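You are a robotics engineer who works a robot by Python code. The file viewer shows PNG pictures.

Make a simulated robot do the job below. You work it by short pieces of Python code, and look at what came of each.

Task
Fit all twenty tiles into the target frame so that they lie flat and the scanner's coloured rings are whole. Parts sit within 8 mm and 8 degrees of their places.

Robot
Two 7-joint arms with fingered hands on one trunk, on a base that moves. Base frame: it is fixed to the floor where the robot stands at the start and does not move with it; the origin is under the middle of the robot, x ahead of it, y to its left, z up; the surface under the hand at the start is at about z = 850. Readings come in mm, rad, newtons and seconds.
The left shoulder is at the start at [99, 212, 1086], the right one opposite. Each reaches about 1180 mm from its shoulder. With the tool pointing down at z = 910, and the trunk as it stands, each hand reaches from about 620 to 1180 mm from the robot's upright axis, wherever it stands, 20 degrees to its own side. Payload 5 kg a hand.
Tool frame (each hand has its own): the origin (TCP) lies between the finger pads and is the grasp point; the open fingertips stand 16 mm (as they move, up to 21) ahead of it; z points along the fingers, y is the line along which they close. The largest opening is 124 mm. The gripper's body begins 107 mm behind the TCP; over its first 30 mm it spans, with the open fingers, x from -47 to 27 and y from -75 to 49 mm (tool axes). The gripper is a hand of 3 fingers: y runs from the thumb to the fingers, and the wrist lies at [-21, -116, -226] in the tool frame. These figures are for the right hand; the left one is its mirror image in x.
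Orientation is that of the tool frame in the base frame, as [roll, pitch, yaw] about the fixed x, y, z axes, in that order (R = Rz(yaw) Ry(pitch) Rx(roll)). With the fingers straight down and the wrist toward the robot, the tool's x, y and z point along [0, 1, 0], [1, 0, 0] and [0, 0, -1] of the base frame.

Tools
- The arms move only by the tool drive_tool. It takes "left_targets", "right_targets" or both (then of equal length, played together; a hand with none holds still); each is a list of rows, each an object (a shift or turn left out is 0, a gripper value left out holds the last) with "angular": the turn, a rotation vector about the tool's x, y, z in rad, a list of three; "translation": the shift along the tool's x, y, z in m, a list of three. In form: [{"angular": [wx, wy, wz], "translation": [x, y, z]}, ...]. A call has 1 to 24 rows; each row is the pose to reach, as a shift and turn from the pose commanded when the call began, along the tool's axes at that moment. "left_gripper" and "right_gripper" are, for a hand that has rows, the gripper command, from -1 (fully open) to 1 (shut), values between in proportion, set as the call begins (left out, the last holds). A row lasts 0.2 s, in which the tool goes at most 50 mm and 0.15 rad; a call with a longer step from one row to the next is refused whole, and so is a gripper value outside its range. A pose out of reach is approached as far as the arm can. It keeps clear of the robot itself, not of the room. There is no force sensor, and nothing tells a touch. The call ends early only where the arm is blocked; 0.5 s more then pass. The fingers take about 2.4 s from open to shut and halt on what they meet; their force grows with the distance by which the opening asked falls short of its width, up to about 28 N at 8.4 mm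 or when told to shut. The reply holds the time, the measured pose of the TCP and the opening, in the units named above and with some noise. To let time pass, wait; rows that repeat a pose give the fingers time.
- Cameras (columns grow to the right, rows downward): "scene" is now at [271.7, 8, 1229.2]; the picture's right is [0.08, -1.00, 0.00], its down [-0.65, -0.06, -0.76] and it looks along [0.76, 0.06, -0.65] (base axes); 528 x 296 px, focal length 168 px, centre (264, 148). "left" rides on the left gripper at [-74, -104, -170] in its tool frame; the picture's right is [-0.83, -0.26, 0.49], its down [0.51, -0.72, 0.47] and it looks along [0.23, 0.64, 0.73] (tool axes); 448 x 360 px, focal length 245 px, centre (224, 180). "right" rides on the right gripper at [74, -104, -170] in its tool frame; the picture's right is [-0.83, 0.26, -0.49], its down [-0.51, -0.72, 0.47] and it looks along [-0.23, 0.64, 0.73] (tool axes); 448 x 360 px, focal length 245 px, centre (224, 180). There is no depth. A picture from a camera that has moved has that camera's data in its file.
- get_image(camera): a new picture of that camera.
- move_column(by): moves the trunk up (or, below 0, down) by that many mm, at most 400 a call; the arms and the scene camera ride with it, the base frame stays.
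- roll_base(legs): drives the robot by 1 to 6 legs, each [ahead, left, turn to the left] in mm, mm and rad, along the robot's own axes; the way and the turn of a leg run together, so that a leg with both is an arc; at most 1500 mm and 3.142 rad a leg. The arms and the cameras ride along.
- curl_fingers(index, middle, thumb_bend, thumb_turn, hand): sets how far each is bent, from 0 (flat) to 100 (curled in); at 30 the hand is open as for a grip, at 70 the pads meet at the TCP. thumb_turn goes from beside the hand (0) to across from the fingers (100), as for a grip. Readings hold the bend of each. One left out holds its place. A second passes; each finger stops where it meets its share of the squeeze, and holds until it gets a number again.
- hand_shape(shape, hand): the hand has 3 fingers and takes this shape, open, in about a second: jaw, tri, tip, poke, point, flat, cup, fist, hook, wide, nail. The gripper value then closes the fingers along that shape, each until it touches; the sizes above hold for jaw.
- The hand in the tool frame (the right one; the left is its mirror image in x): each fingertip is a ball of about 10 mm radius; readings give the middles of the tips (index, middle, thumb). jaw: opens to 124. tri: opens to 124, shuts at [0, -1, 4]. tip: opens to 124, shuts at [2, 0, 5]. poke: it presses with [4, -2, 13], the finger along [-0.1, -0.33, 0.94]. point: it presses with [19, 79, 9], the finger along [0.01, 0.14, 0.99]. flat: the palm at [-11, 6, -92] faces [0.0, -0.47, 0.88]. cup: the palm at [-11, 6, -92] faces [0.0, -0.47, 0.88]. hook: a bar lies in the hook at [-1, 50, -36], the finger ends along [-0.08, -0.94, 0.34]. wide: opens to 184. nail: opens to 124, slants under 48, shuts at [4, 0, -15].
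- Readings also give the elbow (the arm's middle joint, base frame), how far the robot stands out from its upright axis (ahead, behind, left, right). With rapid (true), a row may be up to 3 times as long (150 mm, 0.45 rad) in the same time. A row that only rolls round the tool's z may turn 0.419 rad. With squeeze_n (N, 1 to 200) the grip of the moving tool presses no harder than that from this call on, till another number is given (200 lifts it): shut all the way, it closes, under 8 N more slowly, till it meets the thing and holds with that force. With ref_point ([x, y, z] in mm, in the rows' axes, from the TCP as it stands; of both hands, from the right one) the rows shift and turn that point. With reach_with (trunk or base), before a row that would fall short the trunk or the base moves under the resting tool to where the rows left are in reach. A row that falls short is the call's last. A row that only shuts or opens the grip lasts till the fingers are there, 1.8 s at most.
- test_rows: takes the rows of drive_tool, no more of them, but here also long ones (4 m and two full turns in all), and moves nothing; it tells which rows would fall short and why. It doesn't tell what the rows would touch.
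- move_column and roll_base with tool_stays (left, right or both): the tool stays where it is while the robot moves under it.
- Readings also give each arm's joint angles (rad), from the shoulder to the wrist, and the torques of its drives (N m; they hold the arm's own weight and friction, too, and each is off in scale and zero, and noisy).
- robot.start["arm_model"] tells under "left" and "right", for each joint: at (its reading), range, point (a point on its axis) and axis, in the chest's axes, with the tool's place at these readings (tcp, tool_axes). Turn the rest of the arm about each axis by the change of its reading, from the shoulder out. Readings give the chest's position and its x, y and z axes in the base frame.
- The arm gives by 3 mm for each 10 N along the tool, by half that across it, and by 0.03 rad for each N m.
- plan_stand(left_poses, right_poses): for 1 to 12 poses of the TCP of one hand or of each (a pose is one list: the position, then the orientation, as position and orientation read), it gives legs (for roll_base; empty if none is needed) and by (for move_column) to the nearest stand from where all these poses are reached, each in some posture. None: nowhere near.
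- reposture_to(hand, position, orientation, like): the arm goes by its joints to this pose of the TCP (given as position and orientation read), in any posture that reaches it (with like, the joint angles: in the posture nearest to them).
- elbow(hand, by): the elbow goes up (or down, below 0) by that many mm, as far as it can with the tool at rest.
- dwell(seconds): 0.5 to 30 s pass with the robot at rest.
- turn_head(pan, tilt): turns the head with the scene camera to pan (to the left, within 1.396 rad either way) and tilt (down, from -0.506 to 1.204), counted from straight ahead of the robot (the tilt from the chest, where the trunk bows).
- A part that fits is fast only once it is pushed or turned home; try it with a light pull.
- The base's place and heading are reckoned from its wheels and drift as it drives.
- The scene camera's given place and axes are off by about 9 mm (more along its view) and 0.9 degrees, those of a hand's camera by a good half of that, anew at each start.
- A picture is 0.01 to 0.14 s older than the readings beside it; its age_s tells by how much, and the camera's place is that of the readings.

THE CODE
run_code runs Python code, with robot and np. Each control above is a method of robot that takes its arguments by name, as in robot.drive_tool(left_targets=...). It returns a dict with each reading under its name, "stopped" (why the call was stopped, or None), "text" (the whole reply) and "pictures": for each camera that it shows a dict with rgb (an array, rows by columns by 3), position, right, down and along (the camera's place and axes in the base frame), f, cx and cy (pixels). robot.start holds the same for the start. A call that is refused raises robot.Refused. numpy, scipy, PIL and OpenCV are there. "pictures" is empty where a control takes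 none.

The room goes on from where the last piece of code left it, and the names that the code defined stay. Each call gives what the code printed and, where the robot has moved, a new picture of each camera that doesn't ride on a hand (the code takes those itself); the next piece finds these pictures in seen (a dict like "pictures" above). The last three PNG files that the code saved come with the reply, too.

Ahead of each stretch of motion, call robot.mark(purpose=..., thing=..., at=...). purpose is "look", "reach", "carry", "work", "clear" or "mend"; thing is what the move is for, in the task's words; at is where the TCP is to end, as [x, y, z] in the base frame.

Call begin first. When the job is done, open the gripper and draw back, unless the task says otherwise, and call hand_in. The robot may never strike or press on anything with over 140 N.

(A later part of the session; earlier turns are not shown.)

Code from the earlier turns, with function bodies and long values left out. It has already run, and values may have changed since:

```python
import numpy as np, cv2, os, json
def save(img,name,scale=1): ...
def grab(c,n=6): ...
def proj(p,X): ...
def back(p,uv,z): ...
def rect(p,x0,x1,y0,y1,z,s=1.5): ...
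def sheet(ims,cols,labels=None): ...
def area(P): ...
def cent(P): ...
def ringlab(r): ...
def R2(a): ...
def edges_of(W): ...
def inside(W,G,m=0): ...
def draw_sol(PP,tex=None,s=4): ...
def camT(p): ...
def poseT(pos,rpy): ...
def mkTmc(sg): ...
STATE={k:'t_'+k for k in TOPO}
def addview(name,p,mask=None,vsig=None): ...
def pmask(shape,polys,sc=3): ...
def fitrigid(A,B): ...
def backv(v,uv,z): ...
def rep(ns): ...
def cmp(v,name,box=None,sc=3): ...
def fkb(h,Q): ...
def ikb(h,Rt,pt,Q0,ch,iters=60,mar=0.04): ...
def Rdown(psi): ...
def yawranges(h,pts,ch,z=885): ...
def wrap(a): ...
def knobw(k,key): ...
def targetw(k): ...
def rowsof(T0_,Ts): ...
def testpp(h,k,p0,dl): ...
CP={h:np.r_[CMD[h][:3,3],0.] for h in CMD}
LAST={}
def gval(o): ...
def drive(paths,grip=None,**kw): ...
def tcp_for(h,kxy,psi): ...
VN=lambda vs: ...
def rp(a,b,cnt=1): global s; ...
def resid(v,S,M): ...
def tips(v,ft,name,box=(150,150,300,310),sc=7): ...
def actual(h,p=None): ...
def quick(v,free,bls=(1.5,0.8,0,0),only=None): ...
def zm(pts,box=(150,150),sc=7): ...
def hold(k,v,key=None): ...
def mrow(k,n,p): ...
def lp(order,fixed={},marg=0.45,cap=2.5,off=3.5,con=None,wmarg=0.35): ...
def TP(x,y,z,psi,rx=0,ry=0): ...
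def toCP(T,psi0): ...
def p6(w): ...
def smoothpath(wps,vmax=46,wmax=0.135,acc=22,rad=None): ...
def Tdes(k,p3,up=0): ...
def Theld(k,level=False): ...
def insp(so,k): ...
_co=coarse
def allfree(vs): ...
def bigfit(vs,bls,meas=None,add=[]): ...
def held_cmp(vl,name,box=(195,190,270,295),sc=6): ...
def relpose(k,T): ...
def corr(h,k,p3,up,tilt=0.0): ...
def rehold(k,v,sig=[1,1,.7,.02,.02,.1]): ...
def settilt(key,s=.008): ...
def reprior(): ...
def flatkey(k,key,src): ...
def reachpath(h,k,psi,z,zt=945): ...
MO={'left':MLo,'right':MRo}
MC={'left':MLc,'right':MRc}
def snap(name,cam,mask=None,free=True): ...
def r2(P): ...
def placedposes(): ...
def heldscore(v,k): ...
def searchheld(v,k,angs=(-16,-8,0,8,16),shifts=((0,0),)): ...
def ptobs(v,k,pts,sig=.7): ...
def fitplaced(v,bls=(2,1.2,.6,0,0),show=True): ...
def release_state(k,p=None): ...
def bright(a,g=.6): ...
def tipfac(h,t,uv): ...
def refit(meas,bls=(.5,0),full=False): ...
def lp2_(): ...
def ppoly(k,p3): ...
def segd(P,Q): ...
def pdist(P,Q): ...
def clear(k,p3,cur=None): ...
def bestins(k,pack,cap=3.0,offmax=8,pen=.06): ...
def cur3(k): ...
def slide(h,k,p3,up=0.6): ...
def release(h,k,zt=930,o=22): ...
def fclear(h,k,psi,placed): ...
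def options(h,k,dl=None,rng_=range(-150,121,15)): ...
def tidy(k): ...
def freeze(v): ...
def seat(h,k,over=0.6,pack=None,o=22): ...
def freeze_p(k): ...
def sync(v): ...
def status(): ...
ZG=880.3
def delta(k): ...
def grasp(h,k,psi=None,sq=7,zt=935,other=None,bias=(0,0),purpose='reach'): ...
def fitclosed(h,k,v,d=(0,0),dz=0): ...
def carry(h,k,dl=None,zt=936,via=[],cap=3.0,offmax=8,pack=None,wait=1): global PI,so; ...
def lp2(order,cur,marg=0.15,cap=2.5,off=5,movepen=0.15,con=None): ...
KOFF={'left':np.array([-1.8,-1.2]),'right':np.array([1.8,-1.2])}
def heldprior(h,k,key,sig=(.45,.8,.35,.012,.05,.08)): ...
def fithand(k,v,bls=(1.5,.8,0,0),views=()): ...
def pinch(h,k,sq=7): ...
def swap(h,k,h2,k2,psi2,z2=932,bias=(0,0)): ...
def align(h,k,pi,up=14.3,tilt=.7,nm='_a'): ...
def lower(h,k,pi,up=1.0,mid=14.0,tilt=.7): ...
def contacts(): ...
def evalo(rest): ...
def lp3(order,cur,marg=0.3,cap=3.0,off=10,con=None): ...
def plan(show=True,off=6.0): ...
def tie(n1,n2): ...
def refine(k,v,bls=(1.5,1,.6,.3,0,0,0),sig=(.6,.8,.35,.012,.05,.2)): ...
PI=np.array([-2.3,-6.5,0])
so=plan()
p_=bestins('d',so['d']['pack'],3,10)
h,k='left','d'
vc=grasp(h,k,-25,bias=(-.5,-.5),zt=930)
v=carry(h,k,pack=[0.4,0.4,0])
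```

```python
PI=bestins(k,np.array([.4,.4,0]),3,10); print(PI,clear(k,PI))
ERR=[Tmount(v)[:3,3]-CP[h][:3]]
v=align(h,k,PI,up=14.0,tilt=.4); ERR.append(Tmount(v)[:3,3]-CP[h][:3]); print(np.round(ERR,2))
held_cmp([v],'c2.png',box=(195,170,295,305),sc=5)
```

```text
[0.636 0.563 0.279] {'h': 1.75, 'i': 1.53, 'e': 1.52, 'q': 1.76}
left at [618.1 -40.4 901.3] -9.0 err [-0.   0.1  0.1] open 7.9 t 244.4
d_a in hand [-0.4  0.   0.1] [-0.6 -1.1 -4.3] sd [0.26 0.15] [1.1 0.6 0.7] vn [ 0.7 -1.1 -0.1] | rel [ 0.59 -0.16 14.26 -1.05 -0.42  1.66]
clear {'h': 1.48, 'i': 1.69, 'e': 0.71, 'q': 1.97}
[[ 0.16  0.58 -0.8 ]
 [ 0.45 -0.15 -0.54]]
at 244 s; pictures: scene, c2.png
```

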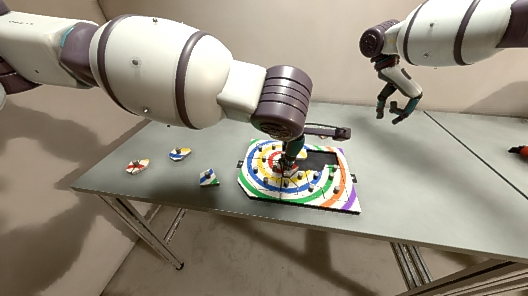

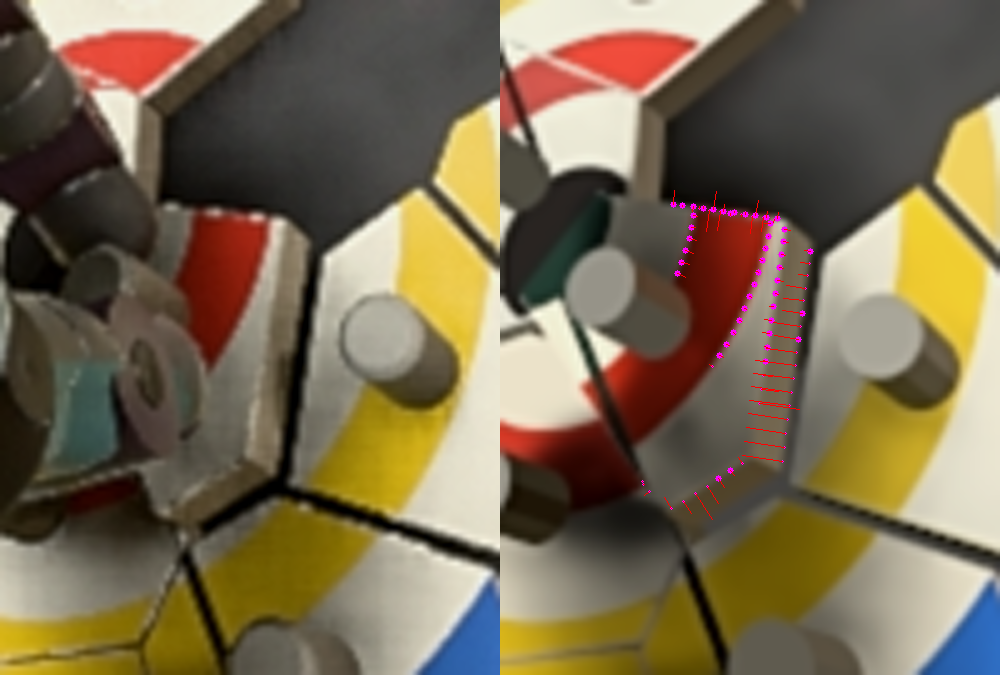

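```python
s=open('vis.py').read()
rp("b=(gb(Iw,3)+1e-3*b)/(gb(w,3)+1e-3)[...,None]","b=((gb(Iw,3)+1e-3*b)/(gb(w,3)+1e-3)[...,None]) if i==0 else (gb(Iw,2.5)+.01*np.float32([10,0,0]))/(gb(w,2.5)+.01)[...,None]")
open('vis.py','w').write(s); exec(s,globals()); coarse=_co
def rejoint(k,v,bls=(.6,.3,0,0,0),sig=(.5,.8,.35,.012,.05,.1)):
    key=STATE[k]; ex=heldprior(v['cam'],k,key,sig); pl=[s_ for j,s_ in v['inst'].items() if s_[0]=='p' and j in v['obs']]; sv={p_:PR[p_] for p_ in pl}
    for p_ in pl: PR[p_]=(X[p_].copy(),np.array([.4,.4,.02,.0005,.0005,.012]))
    for bl in bls: measure(v,bl); ba([v],[key,'vn_'+v['name']]+pl,2,extra=[ex])
    PR.update(sv); d=ex[0]()*np.array(sig); print('in hand',d[:3].round(1),np.degrees(d[3:]).round(1),'score',round(heldscore(v,k)),'| rel',relpose(k,Tobj(k,key)).round(2),clear(k,cur3(k)))
rejoint(k,v); status(); PI=bestins(k,np.array([.4,.4,0]),3,10); print(PI,clear(k,PI))
held_cmp([v],'c2.png',box=(195,190,285,295),sc=5)
```

```text
in hand [-0.5  0.3  0. ] [-0.8  0.3 -3.9] score 176 | rel [ 0.87  0.11 14.27  0.34 -0.7   1.22] {'h': 1.82, 'i': 1.47, 'e': 1.18, 'q': 2.06}
f(-0.7,0.5,1.2) c(0.3,1.0,0.1) j(0.1,1.4,-0.3) l(-2.0,-0.9,0.2) o(-1.5,-0.4,-0.1) a(-0.4,-0.9,-0.0) m(-0.5,1.2,0.2) h(-0.4,1.9,0.0) b(0.2,1.2,0.0) n(-0.2,0.7,0.3) g(0.0,0.6,1.1) i(1.4,1.6,-0.6) p(-0.8,-1.2,-0.4) e(-0.0,0.1,0.7) q(-0.6,1.3,0.8)
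[0.727 0.514 0.327] {'h': 1.79, 'i': 1.57, 'e': 1.59, 'q': 1.81}
at 244 s; pictures: c2.png
```

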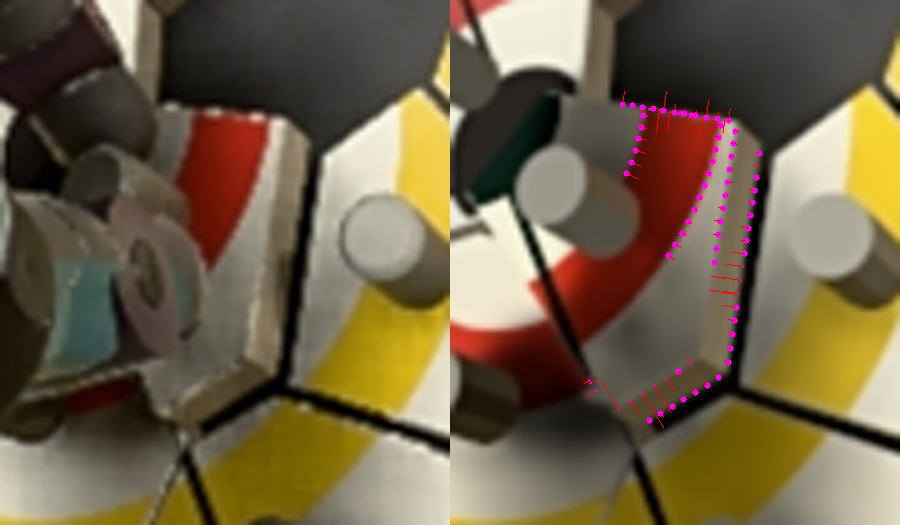

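```python
def seat2(h,k,pack,over=.6,o=20,tilt=.3,bias=(0,0)):
    vq=lower(h,k,PI+np.r_[bias,0],up=7.0,tilt=tilt); p=relpose(k,Tobj(k,STATE[k])); x0=170 if h=='left' else 118
    save(bright(np.concatenate([w[170:320,x0:x0+160] for w in (vq['rgb'],vq['syn'])],1),.75),'v.png',4)
    assert p[2]<8.8 and np.abs(p[3:5]).max()<3,p
    pk=np.array(pack,float); d=pk[:2]-p[:2]; pk[:2]+=d/max(np.linalg.norm(d),1)*over
    g1=corr(h,k,cur3(k)*.7+pk*.3,2.5); g2=corr(h,k,pk,.7); robot.mark(purpose='carry',thing='tile '+k,at=g2[:3].tolist())
    drive({h:smoothpath([CP[h],g1,g2],acc=(3,1.5),rad=[(2,2)])}); vr=snap(k+'_r',h,MC[h]); fithand(k,vr)
    p=relpose(k,Tobj(k,STATE[k])); assert p[2]<2.5,p
    vt=release(h,k,o=o); freeze(vt); tidy(k)
    save(bright(np.concatenate([w[150:340,x0:x0+160] for w in (vq['rgb'],vr['rgb'],vt['rgb'],vt['syn'])],1),.75),'v.png',2.4)
seat2(h,k,[-0.8,1.7,0.1])
```

```text
left at [618. -40. 894.] -9.6 err [-0.6 -0.7 -0.6] open 7.0 t 245.7
d_q in hand [-0.2 -0.  -0. ] [-0.2 -2.2 -3.3] sd [0.26 0.16] [1.3 0.6 0.8] vn [-0.2 -0.6 -0.7] | rel [-0.86 -0.06  6.47 -2.76  0.44  0.1 ]
clear {'h': 0.4, 'i': 3.34, 'e': 0.03, 'q': 1.82}
left at [618.3 -37.4 888.2] -9.5 err [ 0.9  0.3 -1.7] open 7.0 t 246.7
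d_r in hand [-0.2  0.2  0. ] [ 0.1 -4.  -2.7] sd [0.29 0.18] [1.4 0.6 0.8] vn [-0.6 -0.9  1. ] | rel [-0.35  2.27  0.44 -4.5   0.86 -0.44]
left at [618.3 -37.4 930. ] -9.5 err [-0.3 -0.8  1.4] open 23.1 t 249.4
d_t vn [-1.3 -0.7 -0.6] j 0.1 1.3 -0.3 (sd0.1); l -1.9 -0.9 0.1 (sd0.1); o -1.4 -0.5 -0.2 (sd0.1); a -0.6 -0.9 -0.2 (sd0.0); m -0.6 1.2 0.2 (sd0.1); h -0.4 1.8 0.1 (sd0.1); b 0.1 1.1 0.0 (sd0.2); n -0.3 0.6 0.3 (sd0.1); i 1.8 1.2 -0.2 (sd0.3); p -0.8 -1.3 -0.3 (sd0.1); e 0.0 -0.2 0.9 (sd0.1); d -1.0 1.8 0.9 (sd0.1); q -0.8 1.0 1.0 (sd0.1)
at 249 s; pictures: scene, v.png
```

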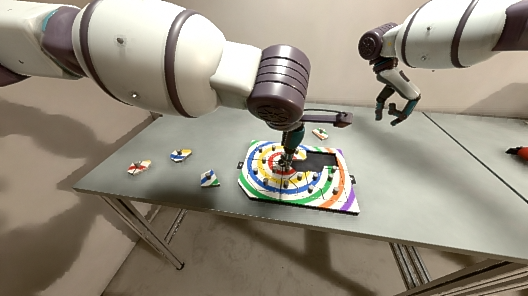

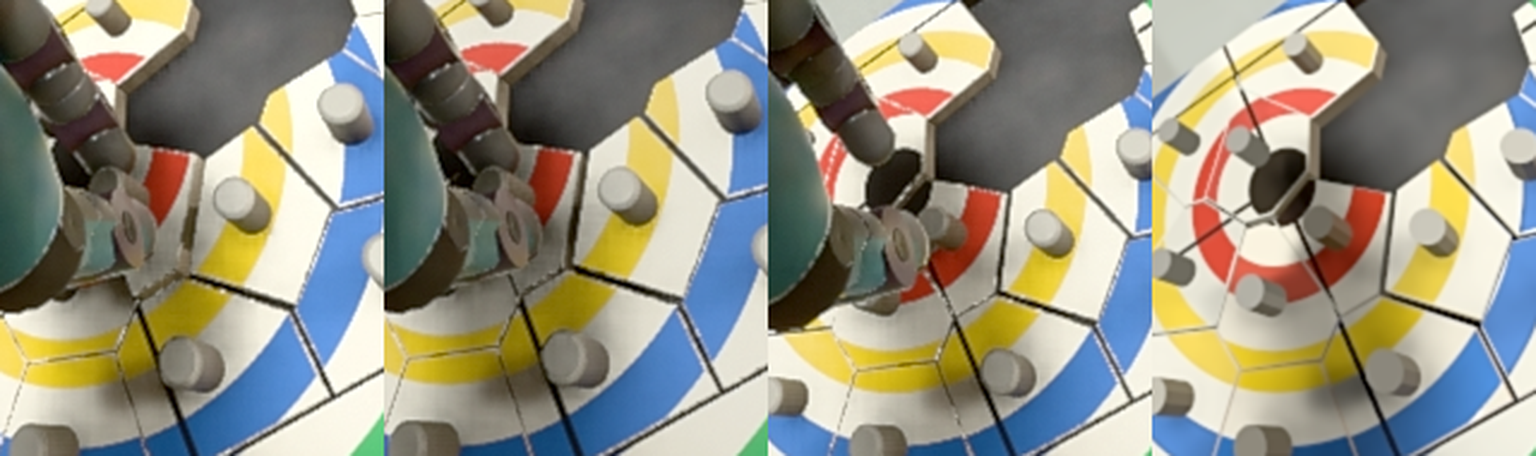

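```python
tie('j_t','d_p'); refit([v for n,v in VIEWS.items() if n[-2:] in('_p','_t') or n=='d_g'],(0,0)); sync(VIEWS['d_t']); status()
so=plan(); p_=bestins('s',so['s']['pack'],3,14); print(p_,clear('s',p_))
options('left','s',rng_=range(0,121,15))
save(draw_sol({j:ppoly(j,q) for j,q in placedposes().items()}|{'s':ppoly('s',p_)},s=4),'sol.png')
```

```text
0.317 calL [0.9 2.8 3.4] calR [-0.4 -4.  -0.4] zt [852.6] pF [650.507 -30.62   -0.069] gap [0.4  1.11] fh [17.1  6. ] th [11.3]
f(-0.7,0.5,1.2) c(0.3,1.0,0.1) j(0.0,1.3,-0.3) l(-1.9,-0.8,0.1) o(-1.4,-0.5,-0.2) a(-0.5,-0.9,-0.0) m(-0.5,1.2,0.2) h(-0.4,1.8,0.1) b(0.1,1.1,0.1) n(-0.2,0.6,0.3) g(-0.1,0.6,1.2) i(1.8,1.1,-0.4) p(-0.8,-1.3,-0.2) e(-0.0,-0.2,0.8) d(-1.1,1.9,0.8) q(-0.8,1.0,0.9)
plan s [-0.08  3.52 -0.  ] | r2.5 t2.5 k2.5
[ 0.044  1.31  -0.001] {'j': 0.69, 'i': 1.3, 'p': 3.1, 'e': 0.68, 'd': 1.71}
s left turn -100: 0>-100(14) 15>-85(10) 30>-70(4) 45>-55(1) 60>-40(1) 75>-25(4) 90>-10(8) 105>5(12) 120>20(13)
at 249 s; pictures: scene, sol.png
```

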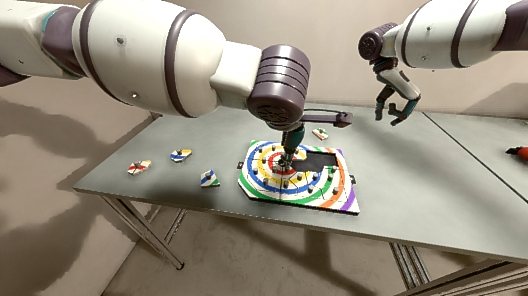

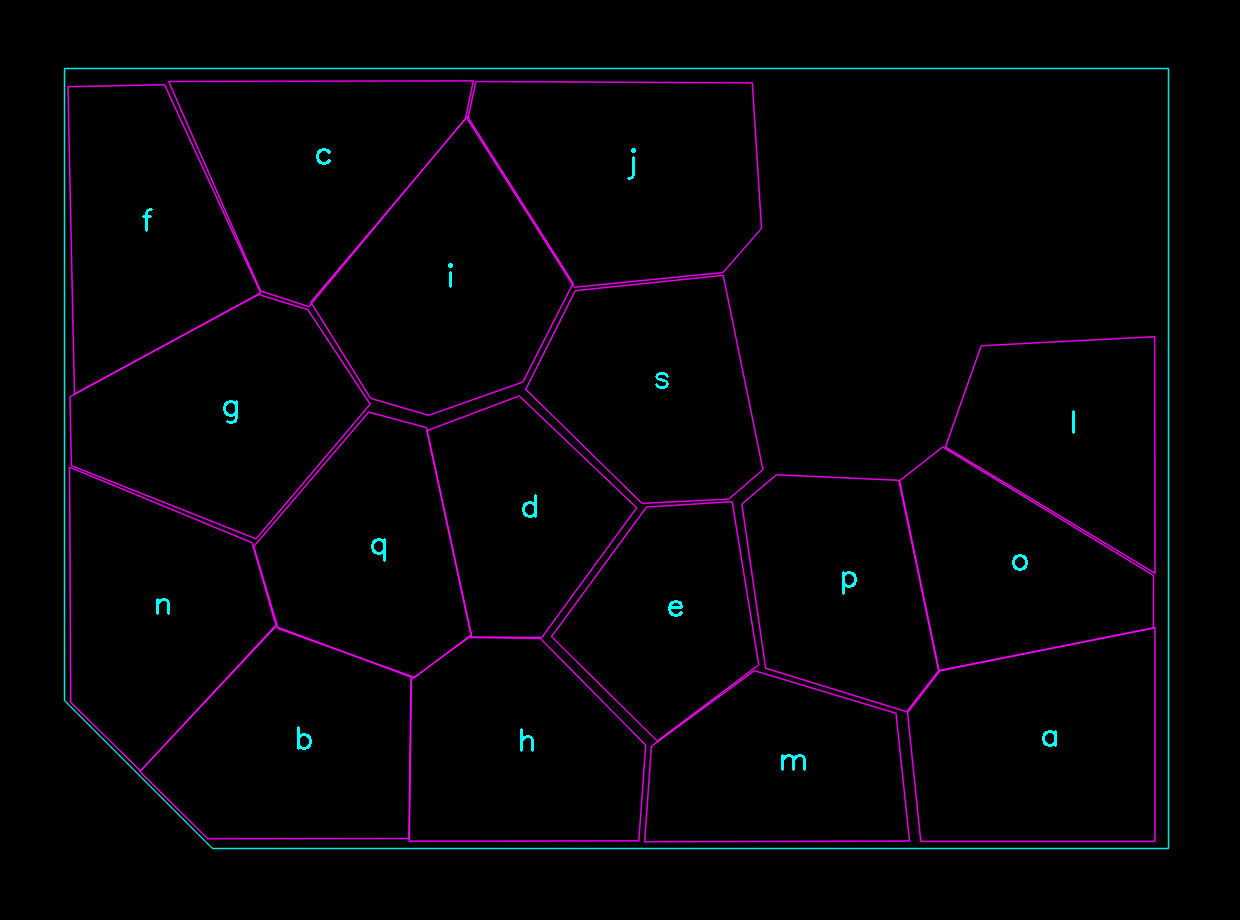

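```python
placed=list(placedposes())
for kk in 'ej': print(kk,[(a,round(fclear('left',kk,np.radians(a),[j for j in placed if j!=kk]))) for a in range(-60,41,10)])
def nudge(h,k,psi,target,tag,over=.7,zt=915,o=20):
    psi=np.radians(psi); zg=ZG+X['fh'][1]+.3; xy=tcp_for(h,knobw(k,STATE[k]),psi); c=CP[h]
    robot.mark(purpose='reach',thing='tile '+k,at=[xy[0],xy[1],zg])
    drive({h:smoothpath([c,np.r_[xy,zt,psi],np.r_[xy,zg,psi]],acc=(20,8),rad=[(30,12)])},{h:gval(26)})
    v=snap(k+tag+'g',h,MO[h]); fitplaced(v,show=False); VIEWS.pop(v['name'])
    q=ap(inv(Tmount(v)),knobw(k,STATE[k])); d=(q[:2]-KOFF[h])*.85; print('knob in tool',q.round(1)); assert np.abs(d).max()<3.5
    g=CP[h].copy(); g[:2]+=Rdown(g[3])[:2,:2]@d
    r=drive({h:np.array([g]*6)},{h:1},squeeze_n=7); print(r[h+'_fingertips'][::2]); assert r[h+'_opening']>3
    v=snap(k+tag+'c',h,MC[h]); fitplaced(v,show=False); VIEWS.pop(v['name']); now=placedposes()[k]; print('pinched at',now.round(2),'knob',ap(inv(Tmount(v)),knobw(k,STATE[k])).round(1))
    d=np.array(target[:2])-now[:2]; d+=d/max(np.linalg.norm(d),.5)*over; g=CP[h].copy(); g[:2]+=R2(X['pF'][2])@d; g[2]+=.2
    robot.mark(purpose='work',thing='tile '+k,at=g[:3].tolist())
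    drive({h:smoothpath([CP[h],g],acc=(2,2))})
    a=CP[h].copy(); a[2]+=1; b=CP[h].copy(); b[2]=922; robot.mark(purpose='clear',thing='tile '+k,at=b[:3].tolist())
    drive({h:np.r_[[CP[h],CP[h],a],smoothpath([a,b],acc=(8,22))]},{h:gval(o)})
    X[STATE[k]][:2]=target[:2]; v=snap(k+tag+'_t',h,MO[h]|MC[h]); fitplaced(v); freeze(v)
    save(bright(np.concatenate([w[150:340,170:330] for w in (v['rgb'],v['syn'])],1),.75),'v.png',3)
```

```text
e [(-60, 5), (-50, 5), (-40, 5), (-30, 7), (-20, 9), (-10, 13), (0, 13), (10, 10), (20, 7), (30, 4), (40, 2)]
j [(-60, 11), (-50, 11), (-40, 13), (-30, 15), (-20, 19), (-10, 23), (0, 27), (10, 31), (20, 33), (30, 36), (40, 37)]
at 249 s; pictures: none, as the robot has not moved
```

```python
nudge('left','e',-10,[-1.8,1.3],'N')
p_=bestins('s',np.array([-.5,2.,0]),3,14); print(p_,clear('s',p_))
```

```text
left at [589.9 -73.5 886.6] -10.0 err [ 0.2 -0.5 -1. ] open 27.9 t 250.8
knob in tool [-1.7 -0.4 15.5]
left at [590.5 -73.5 886.6] -10.0 err [-0.4 -0.3 -1.2] open 12.4 t 253.1
[[-2.9, 13.4, 5.1], [0.0, -16.3, 2.3]]
pinched at [-0.41  0.04  0.2 ] knob [-1.7 -1.  15.3]
left at [588.7 -71.6 886.8] -10.0 err [0.4 0.6 0.1] open 12.4 t 254.0
left at [588.7 -71.6 922. ] -10.0 err [ 0.9 -1.1  0.6] open 21.6 t 256.7
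eN_t vn [0.6 0.1 0.7] j 0.0 1.4 -0.2 (sd0.2); l -1.9 -0.8 -0.0 (sd0.1); o -1.6 -0.4 -0.1 (sd0.1); a -0.8 -0.7 -0.1 (sd0.0); m -0.4 1.0 0.2 (sd0.1); h -0.5 2.0 0.2 (sd0.1); b 0.0 1.1 0.1 (sd0.1); n -0.4 0.7 0.5 (sd0.1); g -0.7 0.6 1.0 (sd0.4); p -0.6 -1.3 -0.1 (sd0.1); e -0.5 1.9 -0.2 (sd0.1)
[-0.187  0.788 -0.093] {'j': 1.07, 'i': 1.91, 'p': 2.51, 'e': 1.07, 'd': 1.83}
at 257 s; pictures: scene, v.png
```

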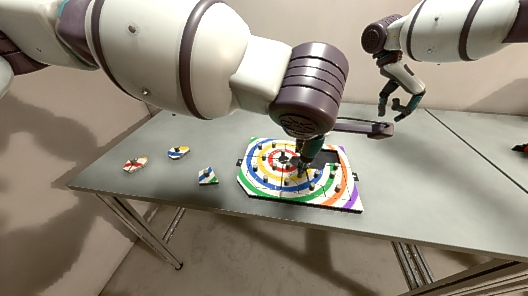

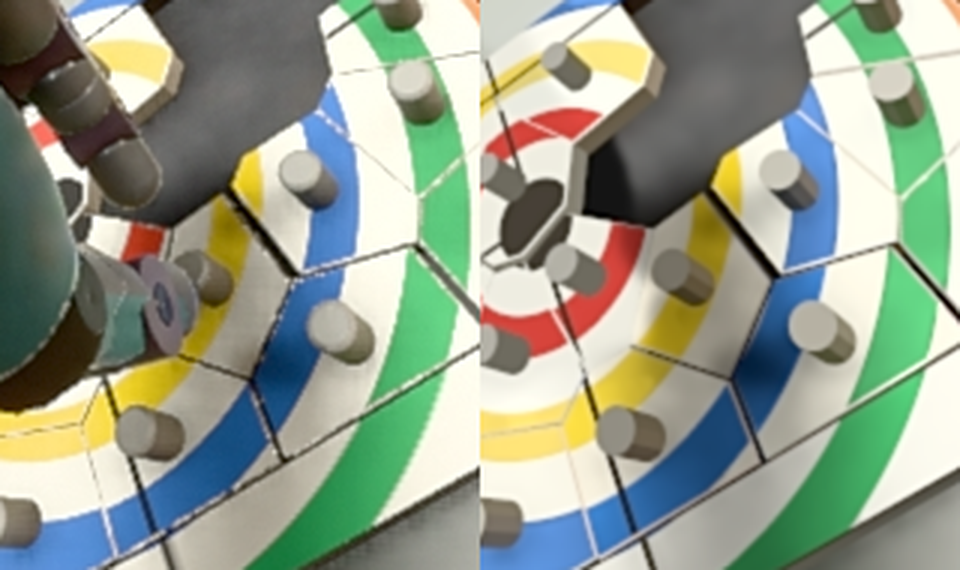

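```python
ZG_=ZG; ZG=ZG_+1.2
try: nudge('left','j',-10,[1.1,1.9],'N',over=1.4)
finally: ZG=ZG_
p_=bestins('s',np.array([-.5,2.,0]),3,14); print(p_,clear('s',p_))
options('left','s',rng_=range(-15,121,15))
```

```text
left at [701.3 -71.4 887.8] -10.0 err [-0.4 -0.2  1.3] open 24.5 t 258.6
knob in tool [-1.4 -1.7 18.7]
left at [700.9 -71.  887.8] -10.0 err [ 1.1 -1.1  0.1] open 11.5 t 260.8
[[-2.9, 13.6, 4.8], [0.3, -14.7, 2.6]]
pinched at [1.1  1.12 0.13] knob [-1.3 -0.4 17.9]
left at [701.1 -68.8 888. ] -10.0 err [-0.3 -1.7  1.2] open 11.6 t 261.4
left at [701.1 -68.8 922. ] -10.0 err [ 1.1 -2.   0.4] open 19.7 t 264.2
jN_t vn [-0.5 -0.8  0.5] f -0.2 0.3 0.6 (sd0.1); c 1.0 1.3 0.2 (sd0.1); j 0.7 2.9 0.0 (sd0.1); l -2.4 -0.7 -0.0 (sd0.1); o -1.7 -0.4 -0.4 (sd0.1); a -1.0 -0.7 -0.1 (sd0.5); g -0.3 0.1 1.1 (sd0.1); i 1.3 1.7 -0.7 (sd0.1); p -1.1 -1.3 -0.0 (sd0.1); e -1.0 2.1 -0.0 (sd0.2); d -1.3 1.8 1.1 (sd0.1); q -0.9 1.6 -0.2 (sd0.5)
[0.018 0.213 0.011] {'j': 1.76, 'i': 2.52, 'p': 2.63, 'e': 1.76, 'd': 2.48}
s left turn -100: -15>-115(13) 0>-100(14) 15>-85(10) 30>-70(4) 45>-55(1) 60>-40(1) 75>-25(4) 90>-10(8) 105>5(12) 120>20(13)
at 264 s; pictures: scene, v.png
```

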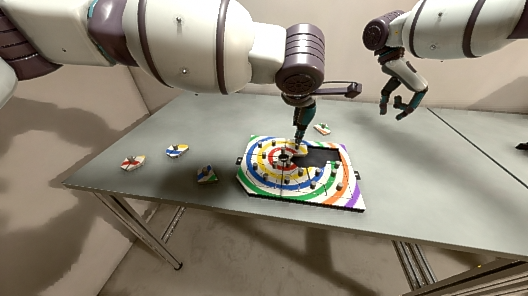

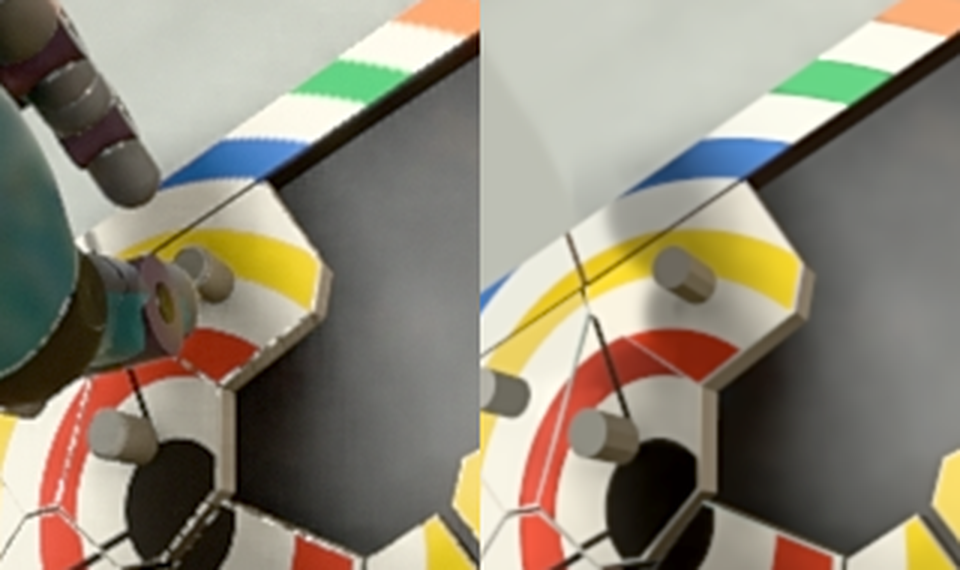

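```python
h,k='left','s'
vc=grasp(h,k,0); v=carry(h,k,pack=[0.,0.5,0]); status(); print(LAST['left_elbow'])
ERR=[Tmount(v)[:3,3]-CP[h][:3]]
held_cmp([vc,v],'c2.png',box=(195,170,295,305),sc=3.6)
```

```text
left at [596.7 422.  880.3] 0.0 err [-0.8 -1.7 -0. ] open 27.7 t 267.9
knob in tool [-2.   0.2 15.5] vn [ 0.9  0.1 -0.7] tile [0.   0.01 0.  ]
left at [597.9 421.9 881.8] 0.0 err [-0.5 -0.1  0.2] open 8.1 t 269.5
[[-2.8, 13.1, 5.9], [0.3, -16.2, 3.0]]
search [(251, np.float64(-1.6)), (250, np.float64(-1.5)), (249, np.float64(-1.5))]
held [ 0.43 -0.27 -0.  ] [ 0.   0.  -1.7] sd [0.15 0.14] 0.44 knob [-1.4 -0.7 17.3]
plan s [ 0.32  3.16 -0.  ] | r2.5 t2.5 k2.5
entry [0.  0.2 0. ] {'j': 1.76, 'i': 2.49, 'p': 2.65, 'e': 1.77, 'd': 2.46}
left at [646.6 -77.8 904.1] -98.6 err [1.  0.1 0.3] open 8.5 t 274.1
[[-2.8, 13.1, 5.9], [0.3, -16.2, 3.0]]
s_p in hand [-0.   0.1  0.1] [1.1 1.6 0.4] sd [0.11 0.18] [0.5 0.6 0.3] vn [-0.1 -0.5 -0.7] | rel [ 0.45 -1.66 15.63  0.93 -1.68 -0.36]
f(-0.2,0.3,0.6) c(1.0,1.6,-0.1) j(0.9,3.1,0.0) l(-2.4,-0.7,-0.1) o(-1.7,-0.4,-0.3) a(-0.9,-0.6,-0.2) m(-0.6,1.3,0.2) h(-0.6,2.2,0.0) b(0.1,1.3,-0.1) n(-0.5,0.6,0.7) g(-0.2,0.5,0.6) i(1.1,2.2,-0.6) p(-0.9,-1.1,-0.4) e(-0.8,2.0,0.1) d(-1.3,2.2,0.9) q(-0.6,1.6,0.1)
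[515.6, 442.3, 1133.1]
at 274 s; pictures: scene, c2.png
```

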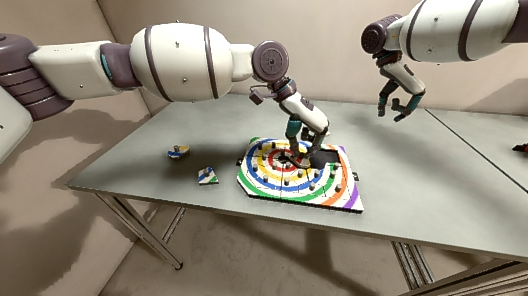

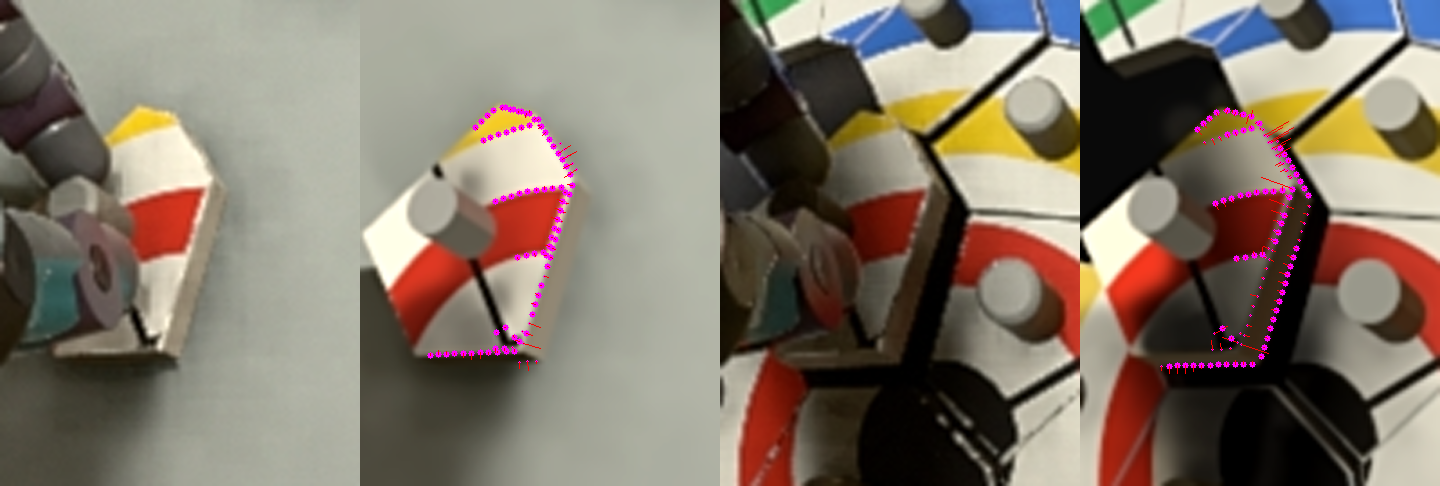

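```python
tie('jN_t','s_p'); PI=bestins(k,np.array([0,.5,0]),3,10); print(PI,clear(k,PI))
vq=lower(h,k,PI,up=8.5,tilt=.4)
held_cmp([vq],'c2.png',box=(195,170,295,305),sc=4.5)
```

```text
[0.225 0.367 0.018] {'j': 1.71, 'i': 2.68, 'p': 2.56, 'e': 1.7, 'd': 2.9}
left at [646.6 -75.7 897. ] -98.2 err [-0.3 -0.5 -1.8] open 8.5 t 275.3
s_q in hand [-0.1 -0.   0.3] [1.3 1.2 0.1] sd [0.11 0.23] [0.4 0.7 0.4] vn [-0.6 -0.2  0.5] | rel [ 0.62  1.27  8.37  0.58 -0.88  0.48]
clear {'j': 1.25, 'i': 1.76, 'p': 3.42, 'e': 2.16, 'd': 2.96}
at 275 s; pictures: scene, c2.png
```

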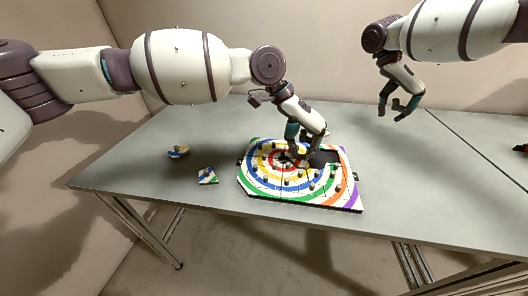

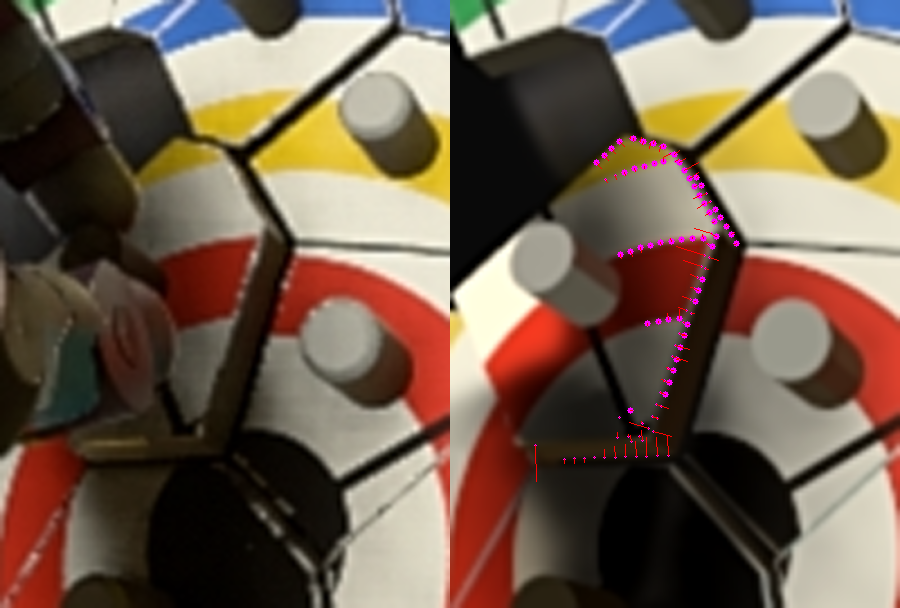

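```python
def finish(h,k,vq,pack,over=.6,o=20):
    p=relpose(k,Tobj(k,STATE[k])); x0=170 if h=='left' else 118
    pk=np.array(pack,float); d=pk[:2]-p[:2]; pk[:2]+=d/max(np.linalg.norm(d),1)*over
    g1=corr(h,k,cur3(k)*.7+pk*.3,2.5); g2=corr(h,k,pk,.8); robot.mark(purpose='carry',thing='tile '+k,at=g2[:3].tolist())
    drive({h:smoothpath([CP[h],g1,g2],acc=(3,1.5),rad=[(2,2)])}); vr=snap(k+'_r',h,MC[h]); fithand(k,vr)
    p=relpose(k,Tobj(k,STATE[k])); assert p[2]<2.5,p
    vt=release(h,k,o=o); freeze(vt); tidy(k)
    save(bright(np.concatenate([w[150:340,x0:x0+160] for w in (vq['rgb'],vr['rgb'],vt['rgb'],vt['syn'])],1),.75),'v.png',2.4)
finish(h,k,vq,[0.2,3.2,0])
refit([VIEWS[n] for n in ('s_g','s_p','s_t','eN_t','jN_t')],(0,0)); sync(VIEWS['s_t']); status()
so=plan(); p_=bestins('r',so['r']['pack'],3,14); print(p_,clear('r',p_))
options('left','r',rng_=range(-165,-59,15))
```

```text
left at [646.2 -73.2 889.4] -98.7 err [1.  1.2 1.5] open 8.5 t 276.4
s_r in hand [ 0.1 -0.4  0.1] [ 1.4 -0.8  0.5] sd [0.11 0.24] [0.5 1.  0.4] vn [-0.9 -0.2  0.4] | rel [-0.88  3.8   1.93  0.8   1.12 -0.42]
left at [646.2 -73.2 930. ] -98.7 err [0.2 0.1 0.1] open 18.7 t 279.1
s_t vn [ 0.4  0.5 -1.3] c 1.0 2.0 -0.6 (sd0.2); j 0.9 3.5 0.4 (sd0.2); l -1.9 -0.7 0.4 (sd0.1); o -1.8 -0.2 0.1 (sd0.2); a -0.8 -0.6 -0.2 (sd0.1); m -0.8 1.6 0.1 (sd0.1); h -0.8 2.6 0.1 (sd0.1); b -0.2 1.6 -0.1 (sd0.1); n -0.6 1.0 -0.1 (sd0.1); g -0.2 1.1 0.7 (sd0.1); i 1.2 2.7 -0.1 (sd0.1); s -0.4 3.5 1.1 (sd0.1); p -1.2 -0.9 -0.2 (sd0.1); e -0.9 2.3 0.3 (sd0.1); d -1.4 2.7 0.5 (sd0.1); q -0.7 2.1 0.2 (sd0.1)
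0.32 calL [0.8 2.9 3.5] calR [-0.4 -4.  -0.4] zt [852.6] pF [650.53  -30.546  -0.069] gap [0.41 1.12] fh [17.1  6. ] th [11.3]
f(-0.2,0.3,0.6) c(0.9,2.1,-0.4) j(1.0,3.5,0.3) l(-2.1,-0.7,0.5) o(-1.8,-0.3,0.2) a(-0.8,-0.6,-0.2) m(-0.8,1.6,0.0) h(-0.8,2.6,0.1) b(-0.1,1.5,-0.2) n(-0.5,1.0,0.0) g(-0.1,1.0,0.7) i(1.2,2.6,-0.1) s(-0.5,3.6,1.5) p(-1.2,-0.9,-0.2) e(-0.9,2.3,0.3) d(-1.4,2.7,0.4) q(-0.6,2.0,0.1)
plan r [-1.67  4.01 -0.  ] | t2.5 k2.5
[1.201 0.534 0.004] {'j': 2.86, 'l': 2.91, 'o': 3.66, 's': 3.51, 'p': 3.04}
r left turn 94: -165>-71(4) -150>-56(7) -135>-41(12) -120>-26(16) -105>-11(14) -90>4(14) -75>19(16) -60>34(20)
at 279 s; pictures: scene, v.png
```

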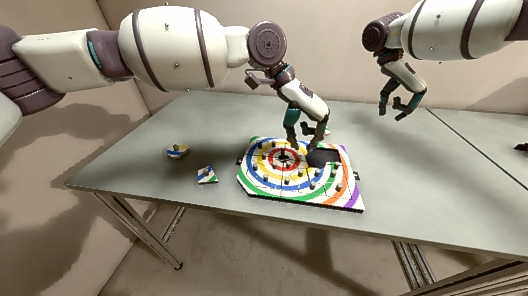

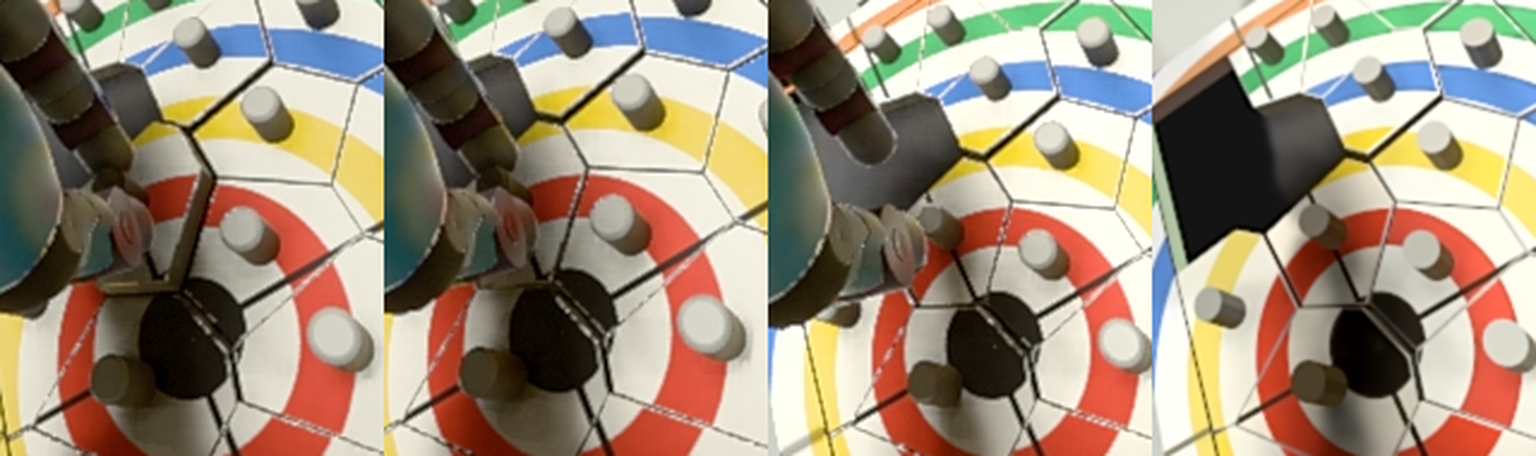

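```python
h,k='left','r'
vc=grasp(h,k,-105); v=carry(h,k); print(LAST['left_elbow'])
held_cmp([vc,v],'c2.png',box=(195,170,295,305),sc=3.6)
```

```text
left at [663.8 317.4 880.3] -105.0 err [0.1 0.3 0.2] open 28.7 t 282.3
knob in tool [-1.5 -1.9 15.8] vn [ 0.2 -0.2 -0.4] tile [0.02 0.02 0.  ]
left at [664.2 317.9 881.5] -105.0 err [-0.4 -1.2 -0.6] open 9.9 t 283.9
[[-2.8, 13.2, 5.2], [0.4, -14.8, 4.0]]
search [(162, np.float64(-0.1)), (161, np.float64(0.0)), (159, np.float64(-0.1))]
held [ 1.25 -0.26  0.  ] [-0.   0.  -0.1] sd [0.21 0.13] 0.62 knob [-1.8 -0.5 17.1]
plan r [-1.67  4.01 -0.  ] | t2.5 k2.5
entry [1.2 0.5 0. ] {'j': 2.86, 'l': 2.91, 'o': 3.66, 's': 3.51, 'p': 3.04}
left at [ 652.4 -122.5  903.9] -10.7 err [-0.5  0.5  0.4] open 9.4 t 288.1
[[-2.8, 13.2, 5.2], [0.4, -14.8, 4.0]]
r_p in hand [0.2 0.5 0.1] [-0.9  0.2  1.2] sd [0.17 0.08] [0.6 0.5 0.3] vn [-0.7  0.3 -1.1] | rel [ 1.78  1.05 16.05 -0.01 -0.56 -1.35]
[542.0, 357.8, 1193.4]
at 288 s; pictures: scene, c2.png
```

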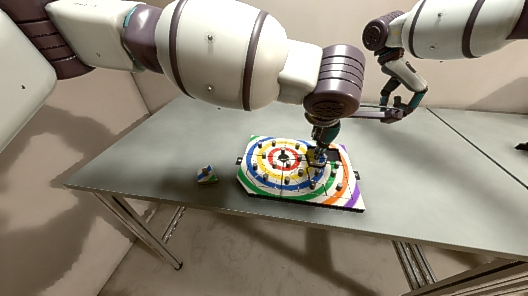

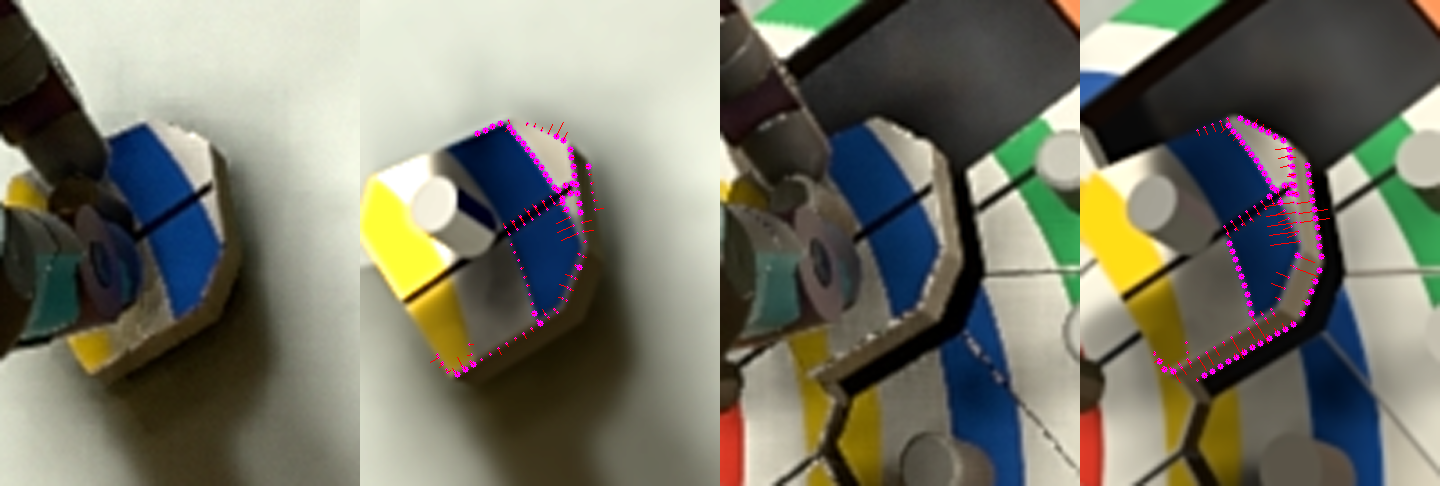

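```python
tie('s_t','r_p'); PI=bestins(k,np.array([1.2,.5,0]),3.3,10); print(PI,clear(k,PI))
seat(h,k,over=.7,pack=[-1.6,3.6,0],o=20)
refit([VIEWS[n] for n in ('r_g','r_p','r_t')],(0,0)); sync(VIEWS['r_t']); status()
so=plan(); p_=bestins('t',so['t']['pack'],3,14); print(p_,clear('t',p_))
options('left','t',rng_=range(-120,1,15))
```

```text
[ 1.272  0.468 -0.016] {'j': 2.86, 'l': 2.92, 'o': 3.61, 's': 3.49, 'p': 3.06}
left at [ 651.9 -123.   888.9] -9.4 err [-0.3  1.8 -0.1] open 9.3 t 289.6
r_q in hand [ 0.1  0.1 -0.1] [-0.1 -0.2  1. ] sd [0.21 0.1 ] [0.6 0.6 0.3] vn [-0.7 -0.   0.5] | rel [ 0.64  1.14  1.84 -0.22  0.16  0.39]
clear {'j': 2.77, 'l': 3.29, 'o': 3.54, 's': 2.81, 'p': 2.37}
left at [ 649.4 -119.9  887.6] -9.7 err [-0.2  0.3 -0.6] open 9.4 t 290.4
r_r in hand [ 0.2  0.  -0.2] [-0.5 -1.4  0.9] sd [0.25 0.11] [0.8 0.6 0.3] vn [-0.2 -0.2 -0.7] | rel [-1.76  3.31  0.68 -1.51 -0.12  0.05]
left at [ 649.4 -119.9  930. ] -9.7 err [ 0.2 -0.3 -1.2] open 18.9 t 293.1
r_t vn [ 0.4 -0.8  0.1] f -0.0 0.3 0.4 (sd0.2); c 0.6 1.7 0.0 (sd0.3); l -1.9 -0.6 -0.0 (sd0.1); o -1.8 -0.4 -0.5 (sd0.1); a -0.7 -0.7 0.1 (sd0.1); m -1.0 1.4 1.2 (sd0.1); g -0.4 0.3 1.2 (sd0.1); i 1.3 2.0 -0.4 (sd0.2); s -0.7 3.4 1.3 (sd0.1); r -1.1 3.7 0.4 (sd0.1); p -1.0 -1.2 -0.1 (sd0.1); e -0.8 2.1 0.4 (sd0.1); d -1.3 2.5 0.2 (sd0.1); q -0.5 1.5 0.2 (sd0.2)
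0.319 calL [0.8 2.9 3.5] calR [-0.4 -4.  -0.4] zt [852.6] pF [650.547 -30.541  -0.069] gap [0.41 1.13] fh [17.1  6. ] th [11.3]
f(0.0,0.3,0.4) c(0.7,1.6,-0.0) j(1.0,3.5,0.3) l(-1.9,-0.7,-0.0) o(-1.6,-0.4,-0.3) a(-0.6,-0.7,0.1) m(-0.8,1.3,0.9) h(-0.8,2.6,0.1) b(-0.1,1.5,-0.2) n(-0.5,1.0,0.0) g(-0.3,0.3,1.2) i(1.4,2.0,-0.2) s(-0.6,3.4,1.4) r(-1.1,3.7,0.4) p(-0.9,-1.2,-0.1) e(-0.7,2.1,0.4) d(-1.3,2.5,0.2) q(-0.5,1.5,0.1)
plan t [ 0.85  2.92 -0.  ] | k2.5
[ -2.058 -10.116   0.   ] {'F': 3.19, 'r': 3.19}
t left turn 49: -120>-71(19) -105>-56(16) -90>-41(10) -75>-26(6) -60>-11(5) -45>4(6) -30>19(9) -15>34(15) 0>49(21)
at 293 s; pictures: scene, v.png
```

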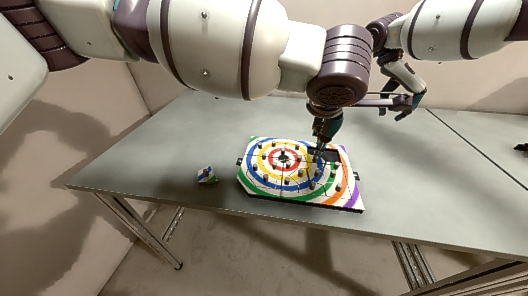

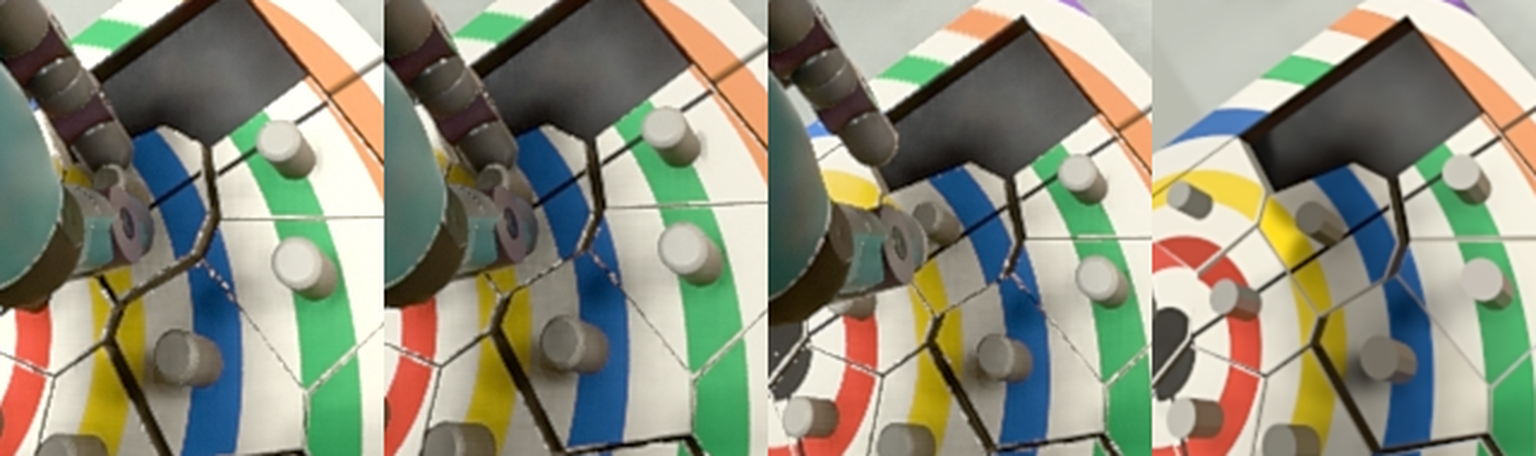

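```python
h,k='left','t'
vc=grasp(h,k,-90); v=carry(h,k,pack=[0.7,3.2,0],offmax=14); print(LAST['left_elbow'])
held_cmp([vc,v],'c2.png',box=(195,170,295,305),sc=3.6)
```

```text
left at [572.  185.7 880.3] -90.0 err [-0.2 -0.7  0.6] open 25.0 t 296.6
knob in tool [-1.3 -2.2 16.1] vn [-0.4 -0.9  0.5] tile [ 0.02  0.15 -0.01]
left at [572.4 186.5 881.2] -90.0 err [-0.1  0.   0.4] open 10.6 t 298.2
[[-3.0, 14.1, 5.2], [-0.5, -15.9, 2.4]]
search [(57, np.float64(-7.5)), (56, np.float64(-8.3)), (55, np.float64(-6.2))]
held [ 0.3 -0.  -0. ] [ 0.   0.  -7.6] sd [0.37 0.29] 0.75 knob [-1.6 -0.9 16.8]
plan t [ 0.85  2.92 -0.  ] | k2.5
entry [ -2.1 -10.2  -0. ] {'F': 3.2, 'r': 3.2}
left at [ 697.  -145.2  903.6] -33.3 err [ 1.9  1.6 -0.4] open 10.8 t 301.9
[[-3.0, 14.1, 5.2], [-0.5, -15.9, 2.4]]
t_p in hand [-0.2  0.3  0.2] [ 0.5  0.  -0.9] sd [0.2  0.09] [0.6 0.5 0.2] vn [-0.1 -1.7  0.5] | rel [-0.92 -9.16 15.54  0.4   0.66  1.01]
[535.2, 369.6, 1195.8]
at 302 s; pictures: scene, c2.png
```

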